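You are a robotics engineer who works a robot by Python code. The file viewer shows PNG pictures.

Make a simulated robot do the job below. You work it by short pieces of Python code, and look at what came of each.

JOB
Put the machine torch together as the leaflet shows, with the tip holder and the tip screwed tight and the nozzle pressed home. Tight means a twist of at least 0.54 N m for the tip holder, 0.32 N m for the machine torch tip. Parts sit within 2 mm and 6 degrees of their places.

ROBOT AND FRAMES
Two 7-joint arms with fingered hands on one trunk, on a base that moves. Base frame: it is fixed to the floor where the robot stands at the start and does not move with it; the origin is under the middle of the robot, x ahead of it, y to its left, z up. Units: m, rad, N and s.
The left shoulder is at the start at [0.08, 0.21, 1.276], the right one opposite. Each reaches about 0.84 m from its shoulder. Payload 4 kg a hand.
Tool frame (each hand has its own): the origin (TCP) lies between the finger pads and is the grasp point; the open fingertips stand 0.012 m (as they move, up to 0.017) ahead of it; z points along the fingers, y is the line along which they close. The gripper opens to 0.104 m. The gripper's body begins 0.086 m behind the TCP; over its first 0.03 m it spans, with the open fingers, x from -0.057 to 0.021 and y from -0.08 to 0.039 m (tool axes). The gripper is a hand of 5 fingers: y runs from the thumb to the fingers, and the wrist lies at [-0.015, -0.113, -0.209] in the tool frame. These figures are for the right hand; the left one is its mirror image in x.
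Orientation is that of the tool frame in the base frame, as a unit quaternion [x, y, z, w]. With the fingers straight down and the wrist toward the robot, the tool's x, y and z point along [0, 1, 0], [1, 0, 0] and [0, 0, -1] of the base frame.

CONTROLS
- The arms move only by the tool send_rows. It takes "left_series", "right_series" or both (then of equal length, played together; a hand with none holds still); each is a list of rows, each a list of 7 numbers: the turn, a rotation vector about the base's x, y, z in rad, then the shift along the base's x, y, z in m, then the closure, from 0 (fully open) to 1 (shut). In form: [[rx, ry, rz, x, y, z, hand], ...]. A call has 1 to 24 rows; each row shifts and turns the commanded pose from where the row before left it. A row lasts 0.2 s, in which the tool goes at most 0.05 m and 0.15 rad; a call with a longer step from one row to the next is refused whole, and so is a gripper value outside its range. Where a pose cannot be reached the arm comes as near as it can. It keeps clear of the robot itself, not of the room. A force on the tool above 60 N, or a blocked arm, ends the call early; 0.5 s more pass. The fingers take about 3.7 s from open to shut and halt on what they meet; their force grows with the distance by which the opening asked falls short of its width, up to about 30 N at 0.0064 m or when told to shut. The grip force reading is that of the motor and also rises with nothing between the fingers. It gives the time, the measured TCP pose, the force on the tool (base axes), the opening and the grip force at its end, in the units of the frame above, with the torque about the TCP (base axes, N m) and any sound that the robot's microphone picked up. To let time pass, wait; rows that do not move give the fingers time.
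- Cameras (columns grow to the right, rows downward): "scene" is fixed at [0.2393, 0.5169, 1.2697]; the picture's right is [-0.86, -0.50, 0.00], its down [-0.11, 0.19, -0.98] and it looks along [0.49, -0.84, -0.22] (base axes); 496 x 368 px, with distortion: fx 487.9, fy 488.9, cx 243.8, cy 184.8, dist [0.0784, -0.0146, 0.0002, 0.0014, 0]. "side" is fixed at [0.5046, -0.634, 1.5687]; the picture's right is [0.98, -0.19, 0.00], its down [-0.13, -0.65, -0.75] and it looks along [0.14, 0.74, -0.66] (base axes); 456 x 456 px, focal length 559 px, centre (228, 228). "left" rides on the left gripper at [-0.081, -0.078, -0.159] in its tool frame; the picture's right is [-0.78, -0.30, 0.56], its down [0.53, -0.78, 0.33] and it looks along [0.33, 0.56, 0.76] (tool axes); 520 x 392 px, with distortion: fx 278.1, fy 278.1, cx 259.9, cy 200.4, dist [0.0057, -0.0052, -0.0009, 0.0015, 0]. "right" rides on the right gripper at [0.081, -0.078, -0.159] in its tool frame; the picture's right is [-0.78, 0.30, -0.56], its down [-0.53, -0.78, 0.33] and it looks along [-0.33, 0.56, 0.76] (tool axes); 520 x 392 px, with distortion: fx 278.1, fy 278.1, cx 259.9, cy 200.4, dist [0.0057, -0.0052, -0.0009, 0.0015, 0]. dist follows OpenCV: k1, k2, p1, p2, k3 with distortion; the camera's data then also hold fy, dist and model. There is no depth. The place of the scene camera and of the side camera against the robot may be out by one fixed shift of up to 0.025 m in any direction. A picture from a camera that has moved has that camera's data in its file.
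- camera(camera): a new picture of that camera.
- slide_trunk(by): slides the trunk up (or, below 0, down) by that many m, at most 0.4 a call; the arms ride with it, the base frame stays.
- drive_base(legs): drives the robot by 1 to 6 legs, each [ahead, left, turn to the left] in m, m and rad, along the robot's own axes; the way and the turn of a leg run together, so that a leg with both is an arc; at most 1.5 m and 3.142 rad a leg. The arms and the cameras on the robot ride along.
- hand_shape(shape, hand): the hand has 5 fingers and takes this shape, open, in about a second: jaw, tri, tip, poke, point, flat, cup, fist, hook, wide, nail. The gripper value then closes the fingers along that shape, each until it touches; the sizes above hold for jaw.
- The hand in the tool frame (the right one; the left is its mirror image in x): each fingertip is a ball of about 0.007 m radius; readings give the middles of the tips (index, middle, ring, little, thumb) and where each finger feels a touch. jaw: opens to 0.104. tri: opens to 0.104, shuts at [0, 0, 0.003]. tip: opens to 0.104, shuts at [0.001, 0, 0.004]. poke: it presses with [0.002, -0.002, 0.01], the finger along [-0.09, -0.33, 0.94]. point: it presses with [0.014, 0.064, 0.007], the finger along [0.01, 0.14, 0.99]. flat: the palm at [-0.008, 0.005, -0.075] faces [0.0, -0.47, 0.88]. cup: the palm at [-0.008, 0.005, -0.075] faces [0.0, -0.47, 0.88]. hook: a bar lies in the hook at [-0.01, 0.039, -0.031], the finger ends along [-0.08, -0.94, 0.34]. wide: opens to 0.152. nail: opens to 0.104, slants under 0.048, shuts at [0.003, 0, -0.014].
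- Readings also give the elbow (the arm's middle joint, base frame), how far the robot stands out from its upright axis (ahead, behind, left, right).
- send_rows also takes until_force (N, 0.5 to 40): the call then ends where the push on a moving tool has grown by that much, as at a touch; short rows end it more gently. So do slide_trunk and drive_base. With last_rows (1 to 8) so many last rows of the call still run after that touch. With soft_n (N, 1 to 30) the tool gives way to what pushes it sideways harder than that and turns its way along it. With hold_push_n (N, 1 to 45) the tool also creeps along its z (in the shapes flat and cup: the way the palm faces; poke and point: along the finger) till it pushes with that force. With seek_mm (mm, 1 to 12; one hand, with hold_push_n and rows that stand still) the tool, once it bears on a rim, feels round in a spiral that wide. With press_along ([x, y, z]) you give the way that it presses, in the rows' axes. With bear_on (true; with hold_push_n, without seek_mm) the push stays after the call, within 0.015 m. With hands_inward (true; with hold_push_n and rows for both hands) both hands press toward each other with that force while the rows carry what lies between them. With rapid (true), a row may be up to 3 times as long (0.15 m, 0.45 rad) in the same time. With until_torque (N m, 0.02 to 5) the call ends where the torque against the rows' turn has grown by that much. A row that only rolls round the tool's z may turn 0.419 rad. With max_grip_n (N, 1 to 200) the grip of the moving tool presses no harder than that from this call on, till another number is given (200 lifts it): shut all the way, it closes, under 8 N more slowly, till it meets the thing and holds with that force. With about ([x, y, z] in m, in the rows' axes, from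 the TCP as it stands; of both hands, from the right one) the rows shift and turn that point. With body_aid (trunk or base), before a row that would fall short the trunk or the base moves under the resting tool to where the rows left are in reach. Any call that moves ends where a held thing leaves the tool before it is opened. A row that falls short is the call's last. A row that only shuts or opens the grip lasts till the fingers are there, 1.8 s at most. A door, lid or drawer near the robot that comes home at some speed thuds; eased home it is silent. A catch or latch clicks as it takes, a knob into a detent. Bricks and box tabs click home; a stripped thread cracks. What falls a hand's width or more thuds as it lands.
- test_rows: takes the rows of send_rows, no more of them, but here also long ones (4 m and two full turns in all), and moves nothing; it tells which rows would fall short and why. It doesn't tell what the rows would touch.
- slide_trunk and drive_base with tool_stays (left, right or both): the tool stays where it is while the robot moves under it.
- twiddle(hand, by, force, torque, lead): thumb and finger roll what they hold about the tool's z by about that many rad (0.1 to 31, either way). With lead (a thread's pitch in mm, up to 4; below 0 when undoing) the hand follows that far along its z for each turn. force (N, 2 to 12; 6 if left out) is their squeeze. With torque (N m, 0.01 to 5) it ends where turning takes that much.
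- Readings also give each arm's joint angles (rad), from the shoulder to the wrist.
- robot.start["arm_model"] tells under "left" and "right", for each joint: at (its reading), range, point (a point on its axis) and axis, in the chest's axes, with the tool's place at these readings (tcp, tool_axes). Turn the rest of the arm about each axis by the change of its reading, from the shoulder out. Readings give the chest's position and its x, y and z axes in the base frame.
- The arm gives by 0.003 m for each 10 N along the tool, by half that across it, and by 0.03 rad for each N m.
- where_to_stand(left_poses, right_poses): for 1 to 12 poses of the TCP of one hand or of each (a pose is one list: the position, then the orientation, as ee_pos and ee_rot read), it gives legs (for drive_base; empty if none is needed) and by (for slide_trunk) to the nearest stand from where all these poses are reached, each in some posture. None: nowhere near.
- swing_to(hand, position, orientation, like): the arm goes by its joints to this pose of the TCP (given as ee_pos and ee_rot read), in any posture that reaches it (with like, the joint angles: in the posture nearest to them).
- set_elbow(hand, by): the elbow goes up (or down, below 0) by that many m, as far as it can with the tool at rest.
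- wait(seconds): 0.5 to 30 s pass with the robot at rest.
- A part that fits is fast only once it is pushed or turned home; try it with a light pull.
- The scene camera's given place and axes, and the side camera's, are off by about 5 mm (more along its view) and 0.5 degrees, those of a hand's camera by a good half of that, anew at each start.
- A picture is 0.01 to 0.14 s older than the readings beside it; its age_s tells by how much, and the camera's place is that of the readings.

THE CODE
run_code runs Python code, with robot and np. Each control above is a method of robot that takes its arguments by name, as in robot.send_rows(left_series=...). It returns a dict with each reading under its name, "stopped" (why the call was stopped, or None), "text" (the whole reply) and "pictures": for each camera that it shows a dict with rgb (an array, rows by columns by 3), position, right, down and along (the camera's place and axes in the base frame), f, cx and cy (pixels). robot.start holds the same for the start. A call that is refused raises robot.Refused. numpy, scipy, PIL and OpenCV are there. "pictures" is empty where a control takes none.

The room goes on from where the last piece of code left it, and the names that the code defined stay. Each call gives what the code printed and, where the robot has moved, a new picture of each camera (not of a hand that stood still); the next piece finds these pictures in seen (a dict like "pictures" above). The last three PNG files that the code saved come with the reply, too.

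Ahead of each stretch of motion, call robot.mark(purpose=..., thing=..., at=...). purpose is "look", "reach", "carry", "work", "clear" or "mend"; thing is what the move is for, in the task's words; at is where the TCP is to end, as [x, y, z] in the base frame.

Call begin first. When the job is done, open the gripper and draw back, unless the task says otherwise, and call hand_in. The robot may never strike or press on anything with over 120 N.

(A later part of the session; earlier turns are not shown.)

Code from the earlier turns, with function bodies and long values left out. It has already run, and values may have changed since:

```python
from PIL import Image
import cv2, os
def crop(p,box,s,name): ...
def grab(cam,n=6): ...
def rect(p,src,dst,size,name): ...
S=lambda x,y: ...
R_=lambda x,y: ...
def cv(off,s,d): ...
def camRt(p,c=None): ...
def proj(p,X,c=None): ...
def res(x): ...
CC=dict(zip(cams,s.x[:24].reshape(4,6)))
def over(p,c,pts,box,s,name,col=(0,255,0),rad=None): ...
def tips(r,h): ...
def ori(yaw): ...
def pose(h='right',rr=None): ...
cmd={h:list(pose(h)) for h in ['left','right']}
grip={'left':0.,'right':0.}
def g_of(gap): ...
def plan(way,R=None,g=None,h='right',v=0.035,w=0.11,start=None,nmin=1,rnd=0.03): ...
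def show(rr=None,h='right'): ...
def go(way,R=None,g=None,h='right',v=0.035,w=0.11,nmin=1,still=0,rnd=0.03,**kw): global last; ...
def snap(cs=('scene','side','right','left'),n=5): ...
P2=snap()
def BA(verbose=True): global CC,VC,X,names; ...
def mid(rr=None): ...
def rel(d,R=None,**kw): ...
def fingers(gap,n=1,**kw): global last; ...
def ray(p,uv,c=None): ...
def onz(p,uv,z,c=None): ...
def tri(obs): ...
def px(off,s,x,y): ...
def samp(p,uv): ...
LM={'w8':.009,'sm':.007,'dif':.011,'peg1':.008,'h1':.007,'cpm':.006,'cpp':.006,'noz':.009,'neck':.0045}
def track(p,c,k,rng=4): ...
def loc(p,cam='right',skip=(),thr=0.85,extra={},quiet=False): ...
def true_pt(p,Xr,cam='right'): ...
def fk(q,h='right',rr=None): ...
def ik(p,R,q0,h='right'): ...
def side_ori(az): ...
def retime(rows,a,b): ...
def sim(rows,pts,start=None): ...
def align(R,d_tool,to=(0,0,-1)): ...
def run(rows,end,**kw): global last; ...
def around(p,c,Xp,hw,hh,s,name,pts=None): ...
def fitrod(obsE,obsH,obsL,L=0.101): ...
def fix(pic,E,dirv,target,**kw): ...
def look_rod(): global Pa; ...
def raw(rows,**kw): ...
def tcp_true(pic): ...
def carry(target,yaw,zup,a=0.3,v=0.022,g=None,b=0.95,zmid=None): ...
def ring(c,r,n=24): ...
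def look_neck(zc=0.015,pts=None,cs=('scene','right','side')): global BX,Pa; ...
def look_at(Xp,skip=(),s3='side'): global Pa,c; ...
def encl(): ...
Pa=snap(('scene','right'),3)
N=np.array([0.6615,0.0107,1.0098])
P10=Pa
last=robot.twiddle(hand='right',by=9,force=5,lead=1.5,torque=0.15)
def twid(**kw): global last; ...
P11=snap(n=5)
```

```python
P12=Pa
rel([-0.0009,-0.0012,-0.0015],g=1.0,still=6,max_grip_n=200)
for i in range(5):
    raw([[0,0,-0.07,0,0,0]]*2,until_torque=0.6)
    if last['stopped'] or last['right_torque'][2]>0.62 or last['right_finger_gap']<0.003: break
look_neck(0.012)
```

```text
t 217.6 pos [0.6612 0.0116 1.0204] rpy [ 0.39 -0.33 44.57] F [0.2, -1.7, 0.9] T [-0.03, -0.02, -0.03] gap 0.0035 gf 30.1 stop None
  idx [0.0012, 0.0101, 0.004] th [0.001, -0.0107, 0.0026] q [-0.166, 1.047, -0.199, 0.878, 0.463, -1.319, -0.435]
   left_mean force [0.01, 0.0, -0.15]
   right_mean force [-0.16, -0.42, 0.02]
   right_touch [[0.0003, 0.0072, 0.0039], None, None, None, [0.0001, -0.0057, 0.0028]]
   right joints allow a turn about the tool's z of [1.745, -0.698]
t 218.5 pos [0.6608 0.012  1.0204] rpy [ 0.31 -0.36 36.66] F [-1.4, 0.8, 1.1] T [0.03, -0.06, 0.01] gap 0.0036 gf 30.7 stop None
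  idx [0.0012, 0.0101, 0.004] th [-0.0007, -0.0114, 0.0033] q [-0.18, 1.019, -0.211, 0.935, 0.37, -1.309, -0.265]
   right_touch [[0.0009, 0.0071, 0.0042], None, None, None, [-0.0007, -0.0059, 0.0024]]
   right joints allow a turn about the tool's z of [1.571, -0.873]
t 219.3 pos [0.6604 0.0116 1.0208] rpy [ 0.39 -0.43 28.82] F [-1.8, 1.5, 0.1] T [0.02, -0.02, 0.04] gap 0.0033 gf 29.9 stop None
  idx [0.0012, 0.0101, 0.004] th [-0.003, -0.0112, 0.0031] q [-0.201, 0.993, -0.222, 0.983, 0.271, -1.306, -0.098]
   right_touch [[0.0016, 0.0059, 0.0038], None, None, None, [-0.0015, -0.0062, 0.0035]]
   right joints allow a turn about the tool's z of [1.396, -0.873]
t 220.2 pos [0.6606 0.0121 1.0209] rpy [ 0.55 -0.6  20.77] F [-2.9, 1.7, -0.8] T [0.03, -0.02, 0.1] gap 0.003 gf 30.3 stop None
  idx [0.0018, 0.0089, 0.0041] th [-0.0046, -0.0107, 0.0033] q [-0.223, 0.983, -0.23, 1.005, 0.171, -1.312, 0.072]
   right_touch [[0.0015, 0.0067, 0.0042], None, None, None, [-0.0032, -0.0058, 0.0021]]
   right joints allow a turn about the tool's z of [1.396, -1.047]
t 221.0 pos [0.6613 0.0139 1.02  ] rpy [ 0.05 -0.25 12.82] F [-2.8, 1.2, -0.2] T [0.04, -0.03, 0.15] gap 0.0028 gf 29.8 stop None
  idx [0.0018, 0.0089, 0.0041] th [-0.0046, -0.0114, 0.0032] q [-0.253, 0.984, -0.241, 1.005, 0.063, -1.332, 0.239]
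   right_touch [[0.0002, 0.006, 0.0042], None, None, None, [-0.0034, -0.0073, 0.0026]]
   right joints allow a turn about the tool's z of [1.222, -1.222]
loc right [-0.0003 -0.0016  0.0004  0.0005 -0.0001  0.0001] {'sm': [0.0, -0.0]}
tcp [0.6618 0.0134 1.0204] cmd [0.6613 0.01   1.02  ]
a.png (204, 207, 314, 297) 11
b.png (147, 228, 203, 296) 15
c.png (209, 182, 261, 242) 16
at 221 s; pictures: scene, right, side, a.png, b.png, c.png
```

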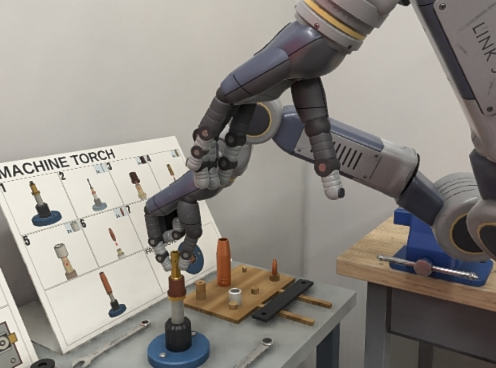

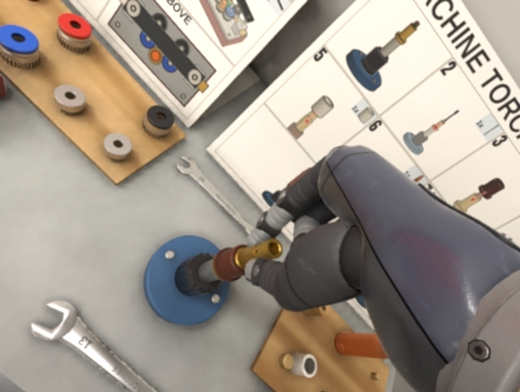

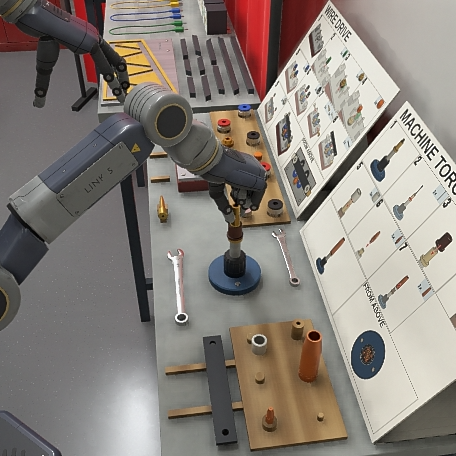

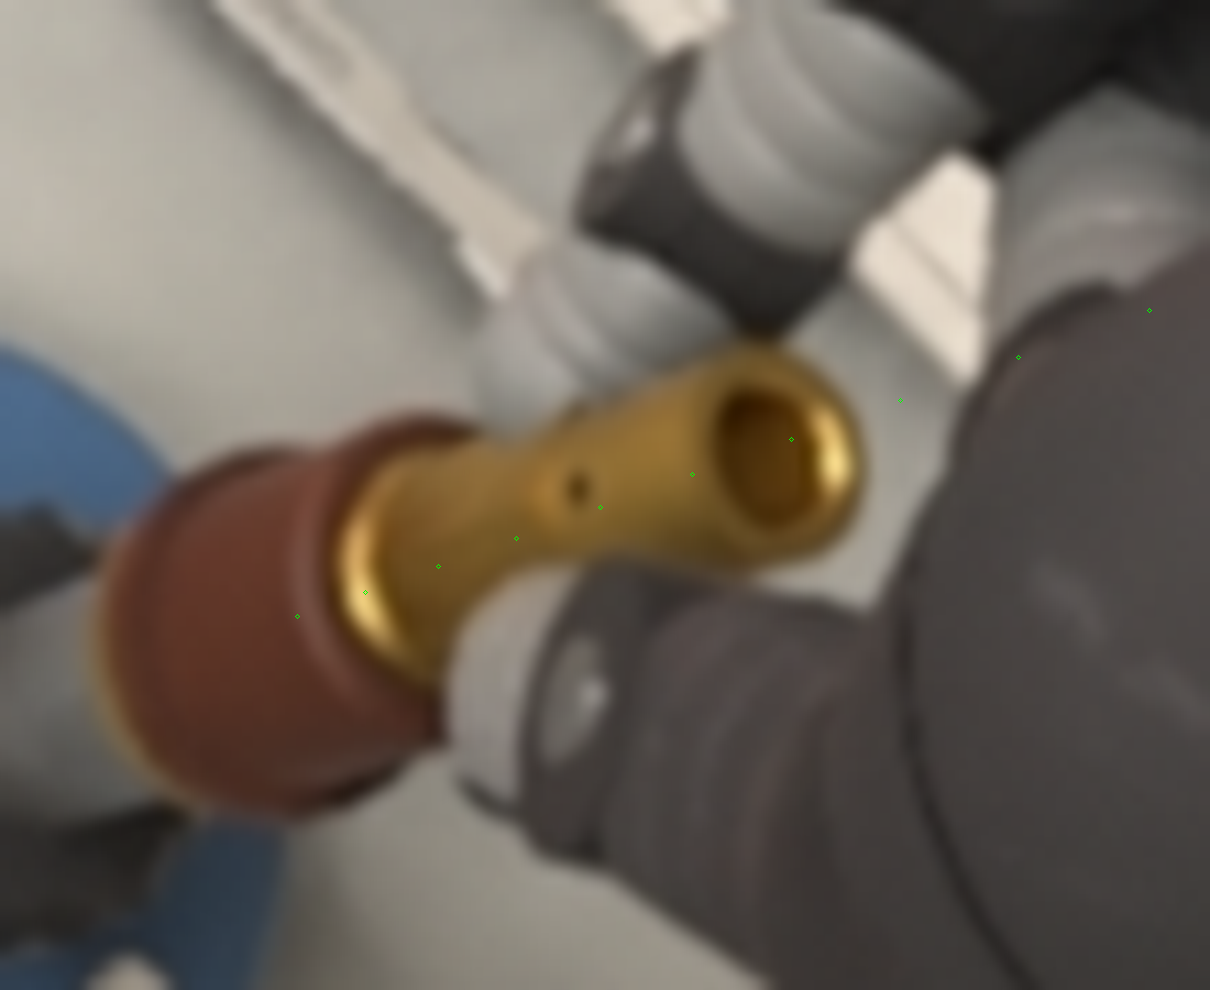

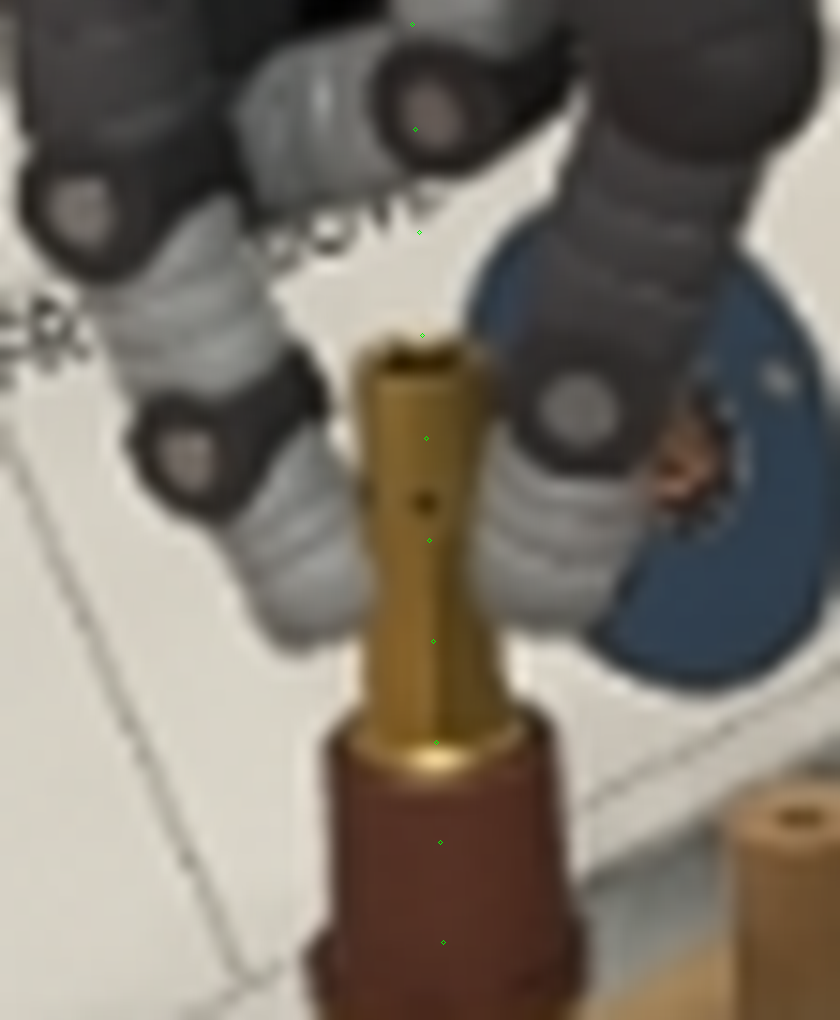

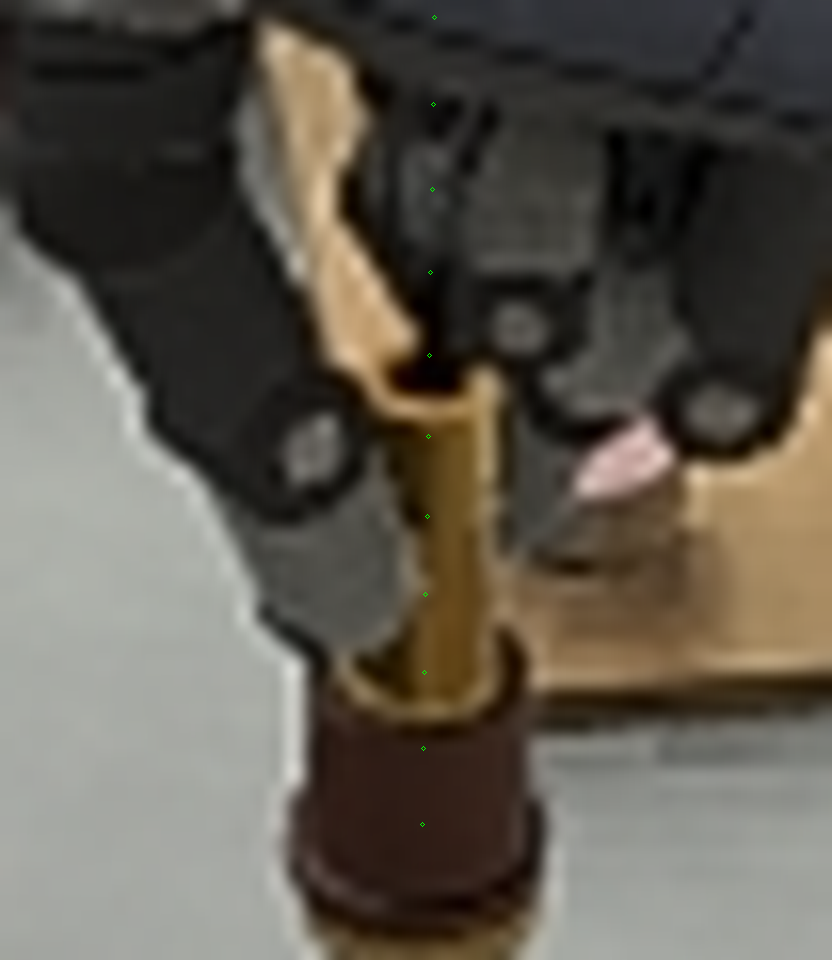

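```python
pk=0
for i in range(5):
    raw([[0,0,-0.075,0,0,0]]*2,until_torque=0.5)
    tz=last['right_torque'][2]; pk=max(pk,tz)
    if last['stopped'] or tz>0.62 or tz<pk-0.05: break
look_neck(0.012)
```

```text
t 221.9 pos [0.6614 0.0142 1.02  ] rpy [ 0.23 -0.41  4.3 ] F [-0.8, 3.3, 0.3] T [0.02, -0.01, 0.24] gap 0.0027 gf 30.3 stop None
  idx [0.0018, 0.0089, 0.0041] th [-0.0055, -0.0107, 0.0022] q [-0.284, 0.986, -0.25, 1.002, -0.038, -1.361, 0.412]
   right_touch [[0.0002, 0.0061, 0.0036], None, None, None, [-0.0032, -0.0077, 0.0014]]
   right joints allow a turn about the tool's z of [1.047, -1.396]
t 223.5 pos [0.6703 0.0157 1.0195] rpy [ 0.53 -0.95 -4.79] F [12.7, 5.2, -5.9] T [-0.01, -0.03, 0.0] gap 0.0062 gf 30.2 stop stopped in row 2 (right hand): the held thing left the tool; the commanded pose is now the measured one
  idx [0.0023, -0.0004, 0.0004] th [0.0157, 0.0213, -0.0121] q [-0.325, 1.014, -0.253, 0.948, -0.143, -1.377, 0.6]
   right_touch [[0.0019, -0.0012, -0.0033], None, None, None, None]
   right joints allow a turn about the tool's z of [0.873, -1.571]
   stopped in row 2 (right hand) the held thing left the tool; the commanded pose is now the measured one
loc right [-0.0011 -0.0013  0.0008  0.0006 -0.0003  0.0008] {'w8': [-0.1, 0.2], 'sm': [0.2, -0.2]}
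tcp [0.6714 0.015  1.0195] cmd [0.6703 0.0157 1.0195]
a.png (207, 219, 317, 309) 11
b.png (147, 228, 203, 296) 15
c.png (209, 182, 261, 242) 16
at 224 s; pictures: scene, right, side, a.png, b.png, c.png
```

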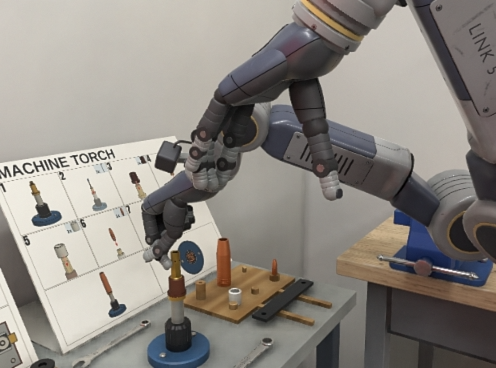

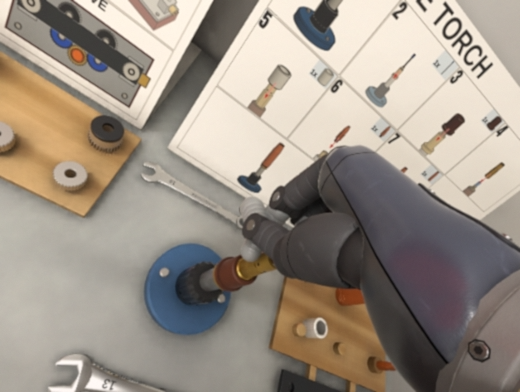

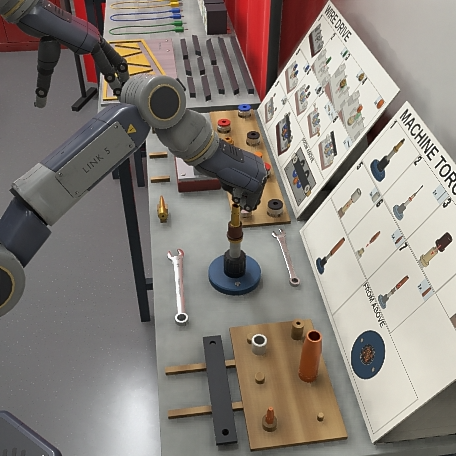

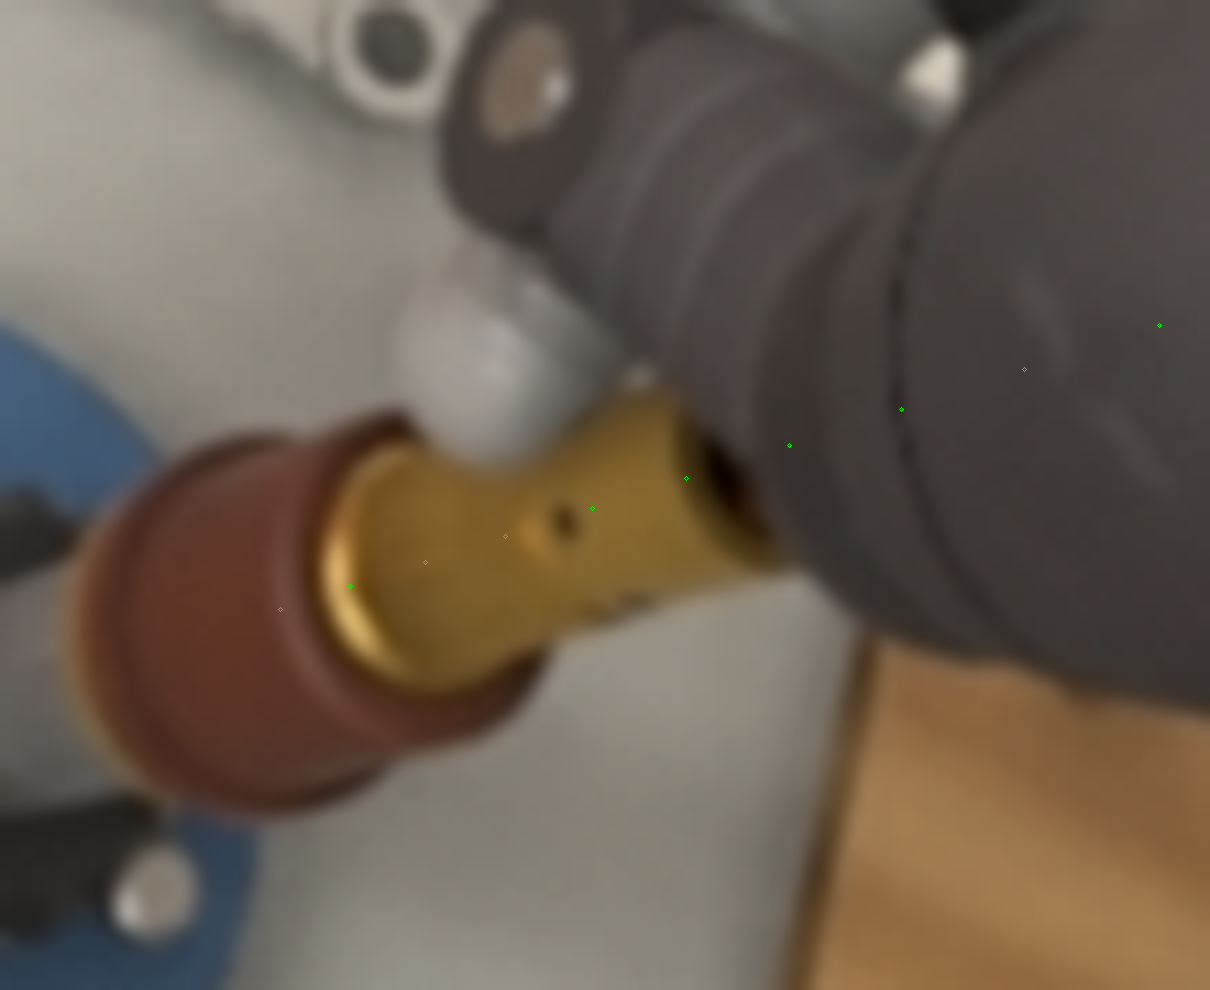

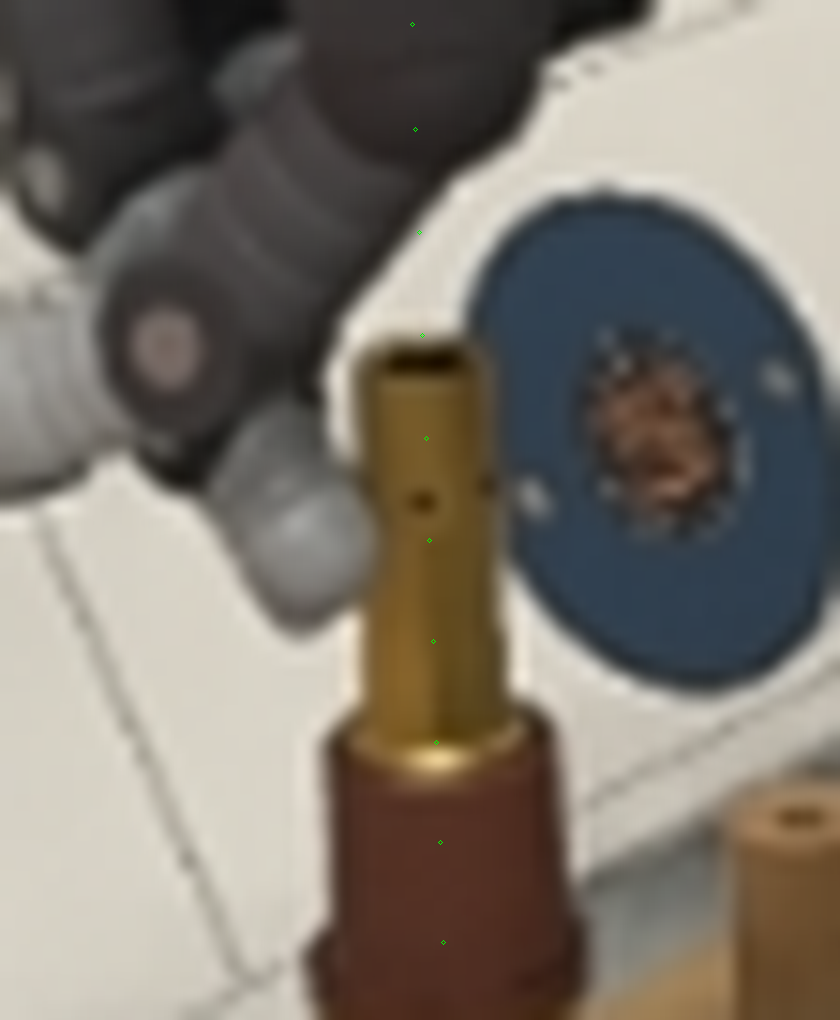

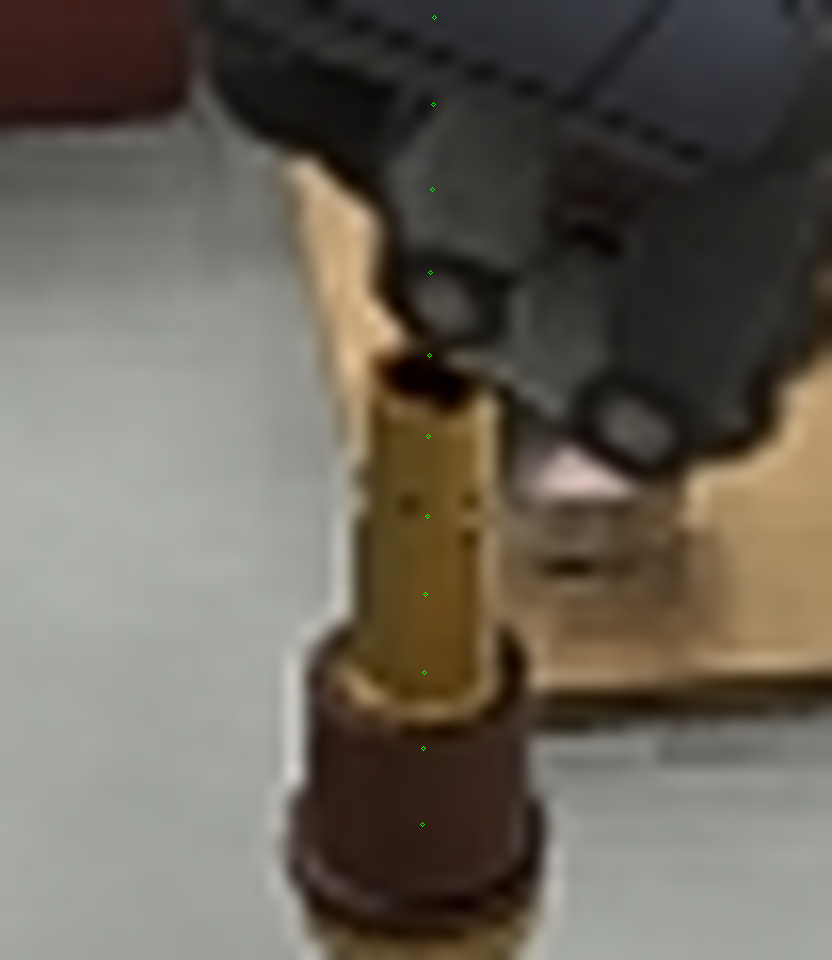

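```python
robot.mark(purpose='clear',thing='tip holder',at=[0.672,0.03,1.07])
raw([[0,0,0,0.002,0.006,0.001],[0,0,0,0.001,0.006,0.003],[0,0,0,0,0.004,0.008]]+[[0,0,0,0,0,0.013,g_of(0.04)]]*3,max_grip_n=3)
P13=snap(n=5); c=loc(P13['right'])
crop(P13['right'],(0,300,300,392),5,'a.png')
crop(P13['left'],(340,140,480,230),10,'b.png')
crop(P13['side'],(155,240,205,335),13,'c.png')
```

```text
t 225.7 pos [0.6668 0.0282 1.0717] rpy [ 0.52 -0.79 -4.79] F [-0.5, -0.2, -0.5] T [0.0, -0.01, -0.02] gap 0.0422 gf 0.1 stop None
  idx [-0.001, 0.0295, 0.0036] th [0.0009, -0.0298, 0.0039] q [-0.356, 1.133, -0.244, 0.909, -0.134, -1.468, 0.586]
   right joints allow a turn about the tool's z of [0.873, -1.571]
loc right [ 0.0009 -0.0027 -0.0004  0.0005 -0.      0.    ] {'w8': [-0.1, 0.1], 'sm': [0.5, -0.3], 'h1': [-0.1, 0.2]}
at 226 s; pictures: scene, right, side, a.png, b.png, c.png
```

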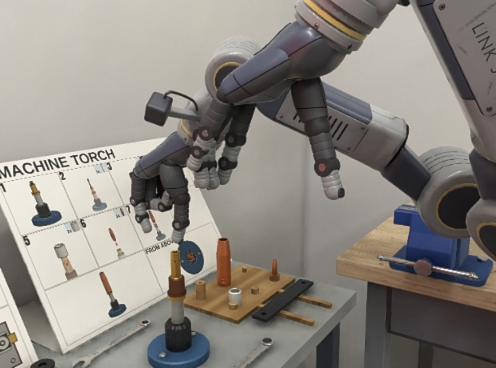

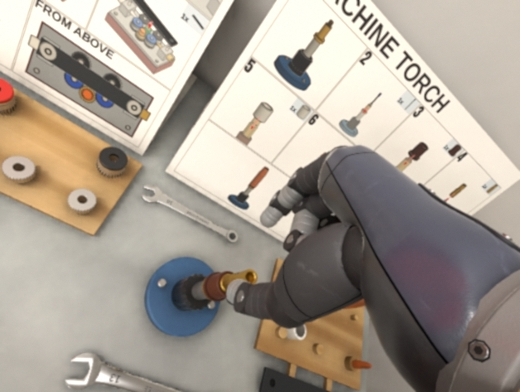

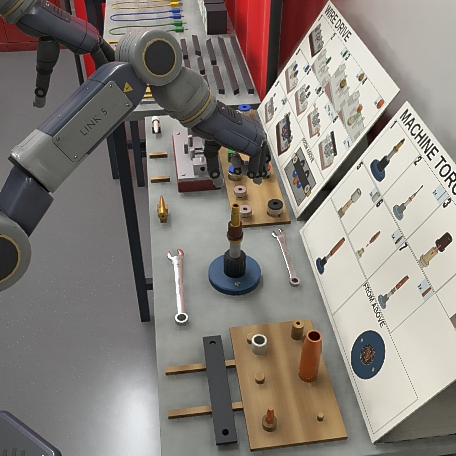

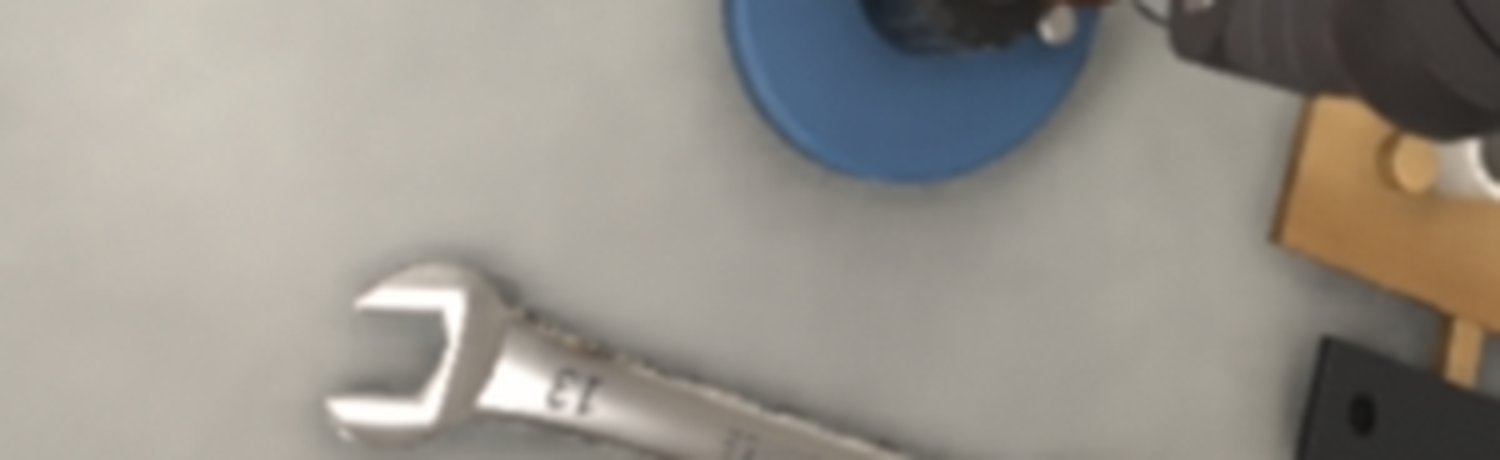

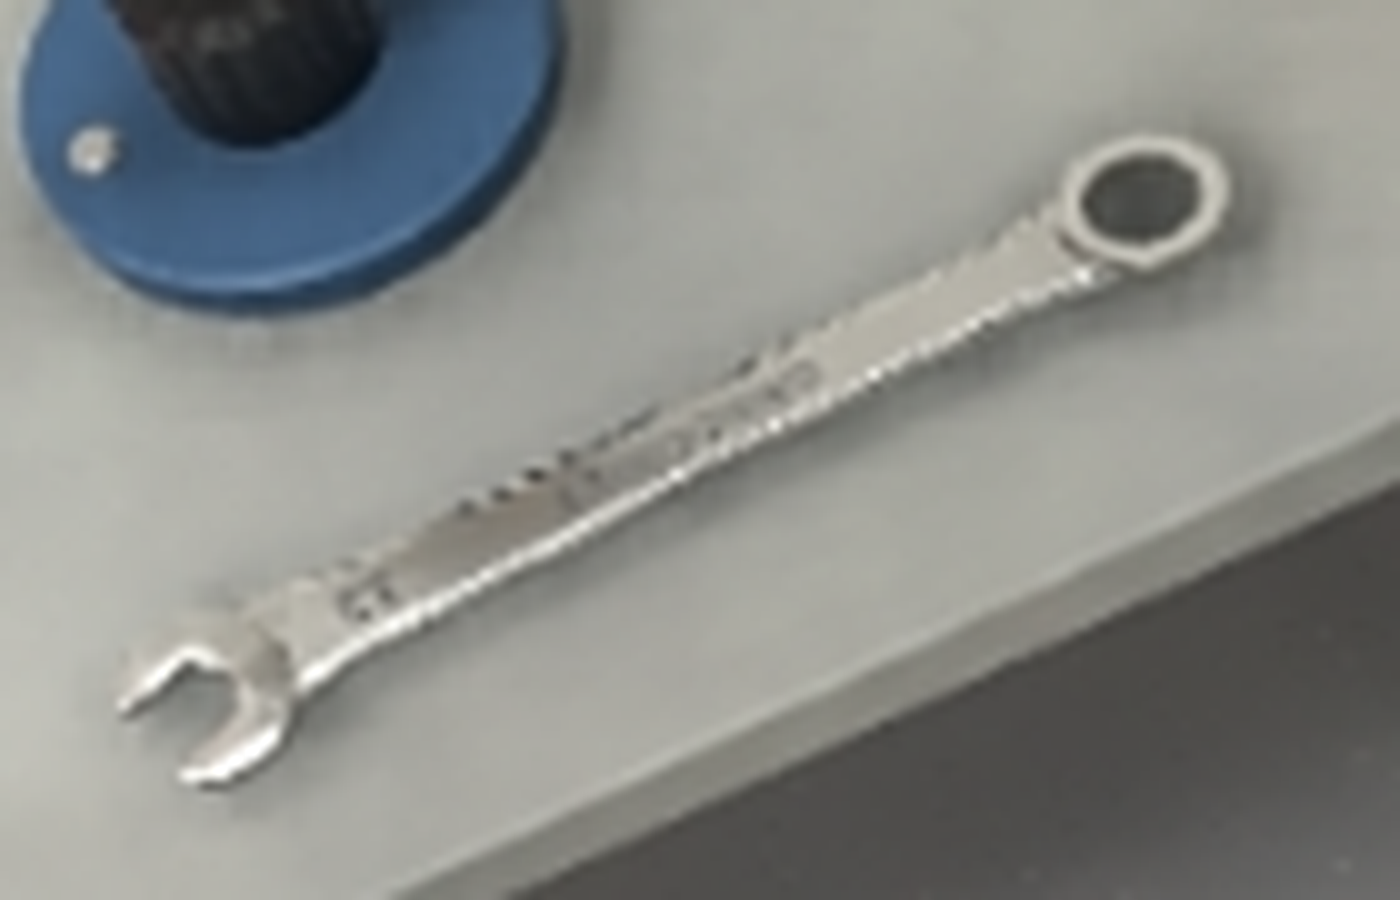

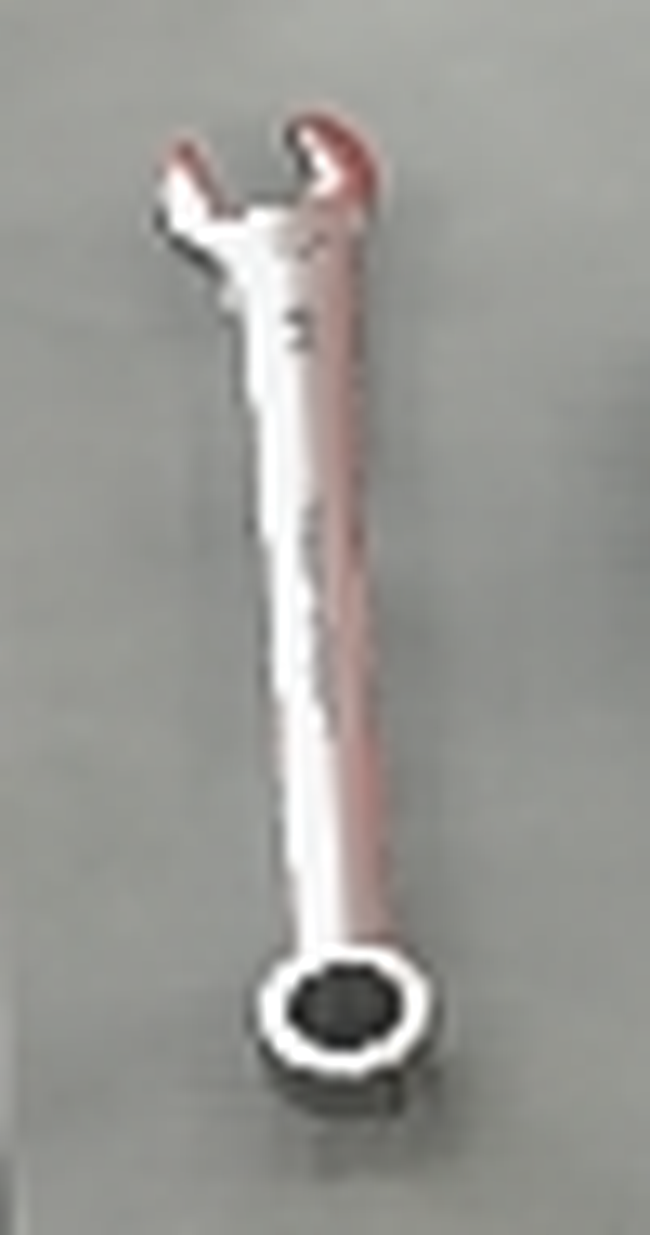

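```python
def ortho(p,c,x0,x1,y0,y1,z,s,name=None,grid=0.01):
    xs=np.arange(x1,x0,-1/s); ys=np.arange(y1,y0,-1/s)
    G=np.stack([*np.meshgrid(xs,ys,indexing='ij'),np.full((len(xs),len(ys)),z)],-1)
    uv=proj(p,G.reshape(-1,3),c).reshape(len(xs),len(ys),2).astype(np.float32)
    im=cv2.remap(p['rgb'],uv[...,0],uv[...,1],cv2.INTER_LANCZOS4)
    for gx in np.arange(np.ceil(x0/grid)*grid,x1,grid):
        for gy in np.arange(np.ceil(y0/grid)*grid,y1,grid): cv2.circle(im,(int((y1-gy)*s),int((x1-gx)*s)),1,(0,160,0),-1)
    if name: Image.fromarray(im).save(name)
    return im
cl=loc(P13['left'],'left',thr=0.8)
Image.fromarray(np.vstack([ortho(p,cc,0.53,0.59,-0.09,0.13,0.8875,7000) for p,cc in [(P12['right'],P12['right']['c']),(P10['right'],P10['right']['c']),(P13['left'],cl)]])).save('a.png')
Image.fromarray(np.vstack([ortho(p,cc,0.73,0.78,-0.045,0.125,0.886,9000) for p,cc in [(P2['right'],CC['right']+VC[4]),(P13['right'],c),(P11['right'],loc(P11['right']))]])).save('b.png')
```

```text
loc left [ 0.     -0.0019 -0.0009  0.0002  0.0001 -0.0001] {'w8': [0.0, 0.0], 'sm': [-0.0, -0.1], 'h1': [0.0, 0.1]}
loc right [ 0.003  -0.0021  0.0004  0.0004  0.0006  0.0001] {'w8': [0.1, 0.1]}
at 226 s; pictures: a.png, b.png
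```

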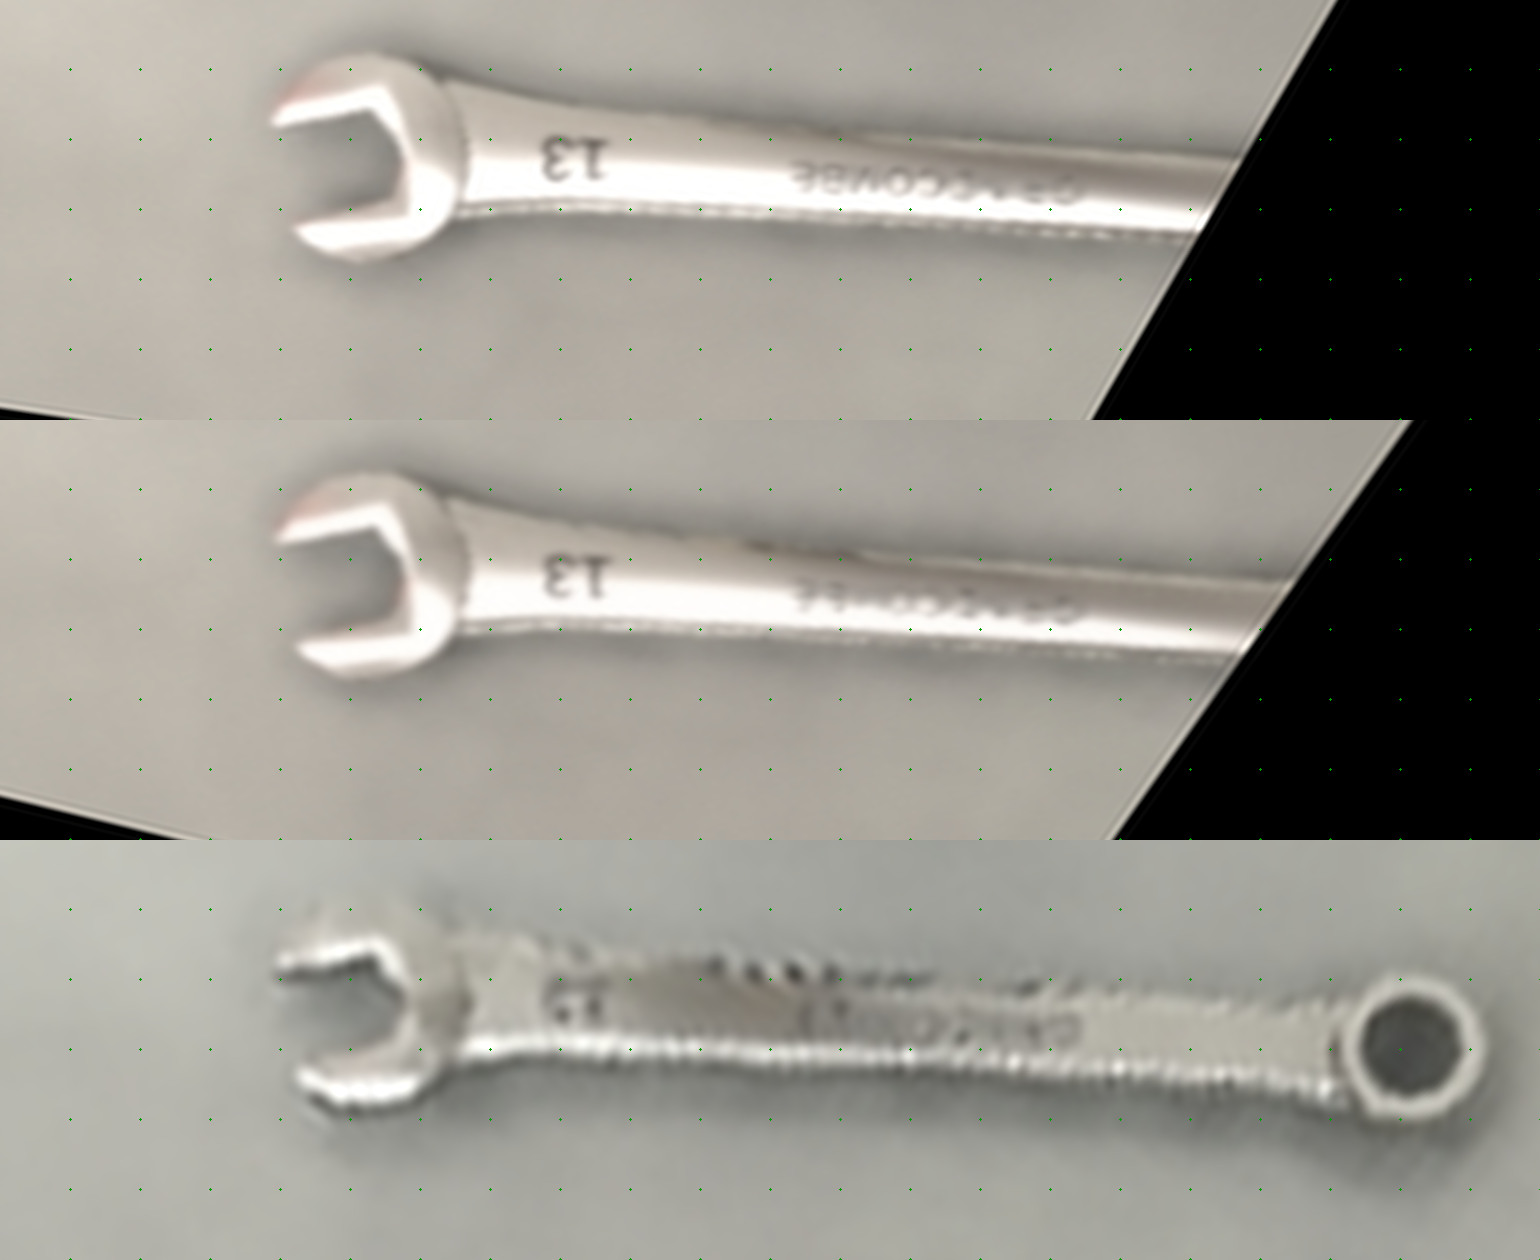

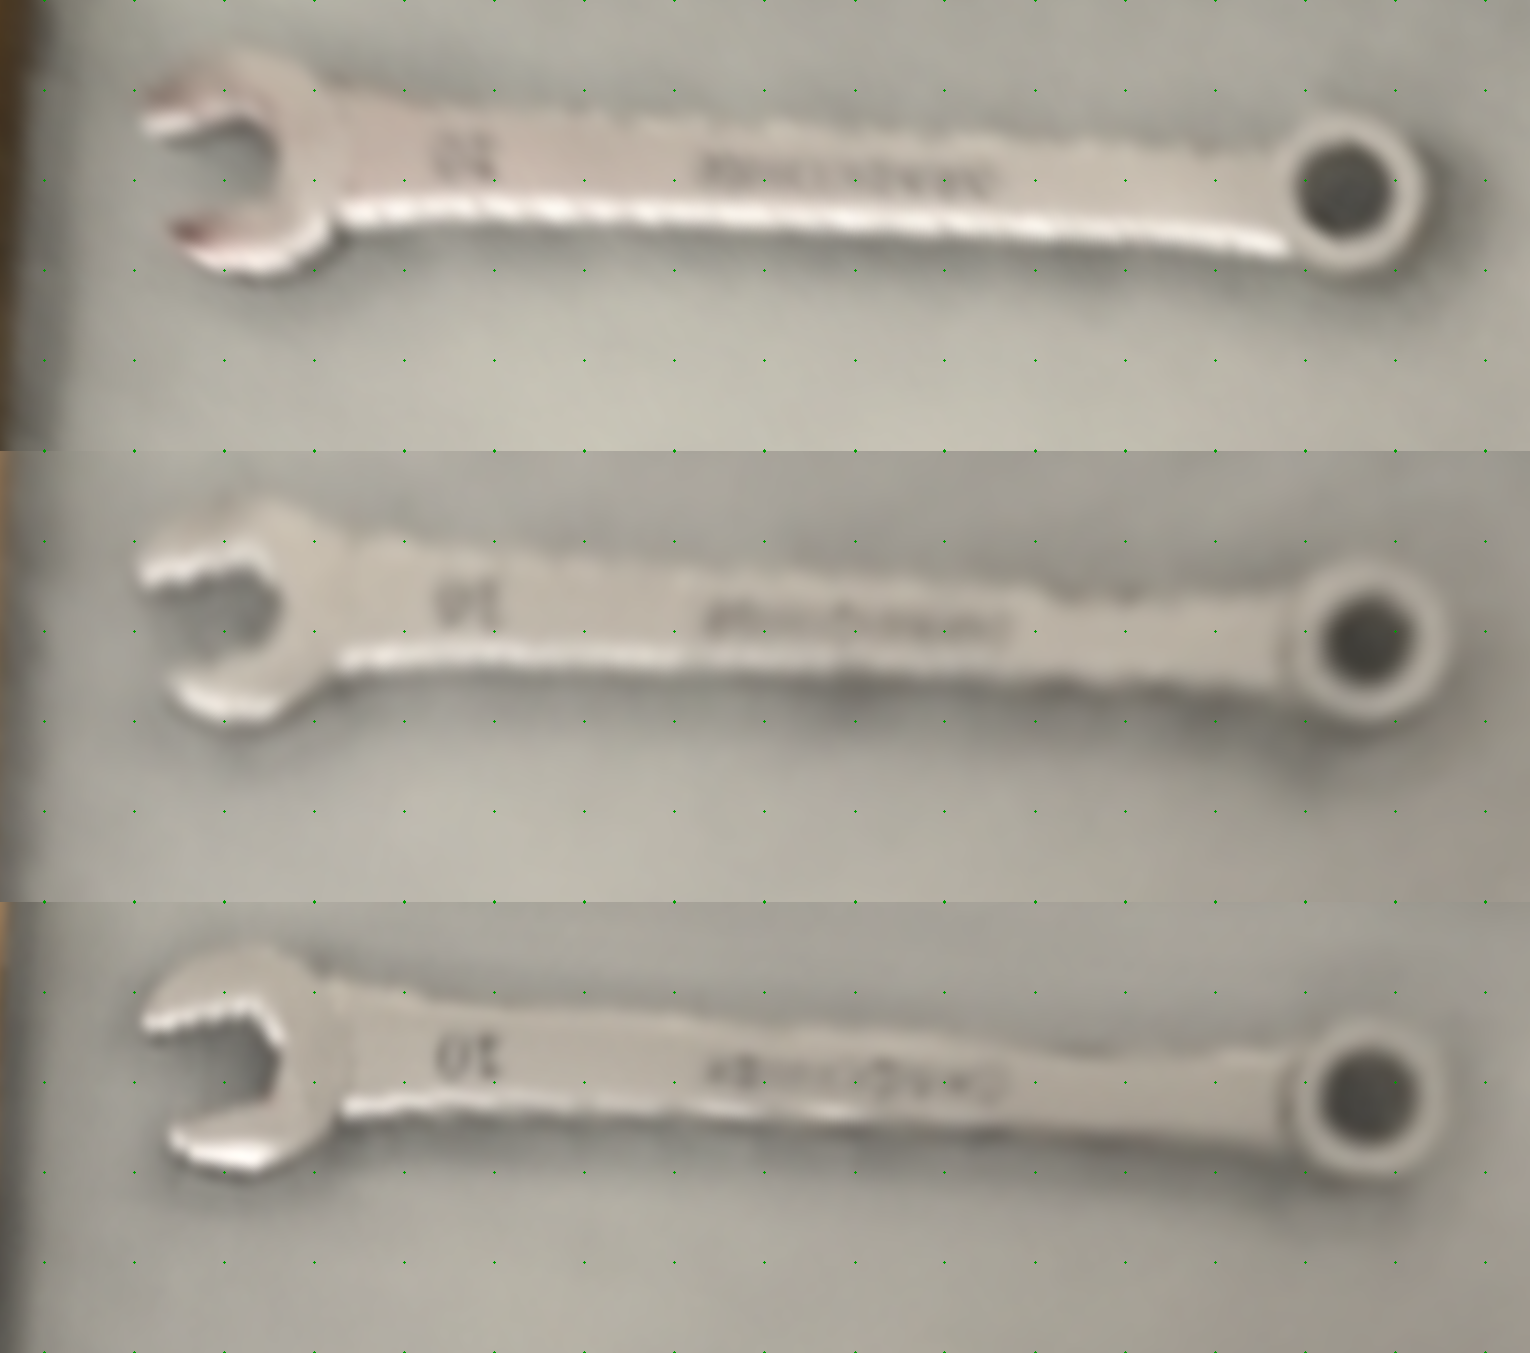

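```python
robot.mark(purpose='reach',thing='13 mm wrench',at=[0.5653,0.0,0.874])
last=robot.hand_shape(shape='nail',hand='right'); grip['right']=0
cmd['right']=list(pose())
rows,end=plan([[0.60,-0.07,1.062],[0.566,-0.04,0.95],[0.5653,0.0,0.897]],ori(-3.4),g=g_of(0.024),v=0.02,rnd=0.05)
t_=robot.test_rows(right_series=rows)['text']; print(t_)
if t_.startswith('every'):
    run(rows,end)
    Pa=snap(); c=loc(Pa['right']); Pa['right']['c']=c; print(tcp_true(Pa['right']),mid())
    over(Pa['right'],c,[[0.5645,0.003,0.886],[0.567,0.0443,0.886],[0.5663,0.0794,0.887]],(100,120,340,360),5,'a.png')
    crop(Pa['side'],(140,230,230,340),10,'b.png')
```

```text
every row is in reach
right fingertips at the last pose, as now bent (base frame): [[0.627, -0.002, 0.897], [0.563, -0.006, 0.945], [0.559, -0.022, 0.954], [0.556, -0.033, 0.96], [0.509, 0.006, 0.896]]
t 231.7 pos [0.5676 0.0024 0.8994] rpy [ 0.   0.  -3.4] F [0.3, 0.1, 0.9] T [0.02, -0.01, 0.02] gap 0.0236 gf 0.0 stop None
  idx [0.0034, 0.0182, -0.0147] th [0.0037, -0.0198, -0.0153] q [-0.312, 0.562, -0.298, 1.288, -0.234, -1.311, 0.668]
   right joints allow a turn about the tool's z of [1.047, -2.094]
no marks
[0.5676 0.0024 0.8994] [0.567  0.006  0.9144]
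at 232 s; pictures: scene, right, side, a.png, b.png
```

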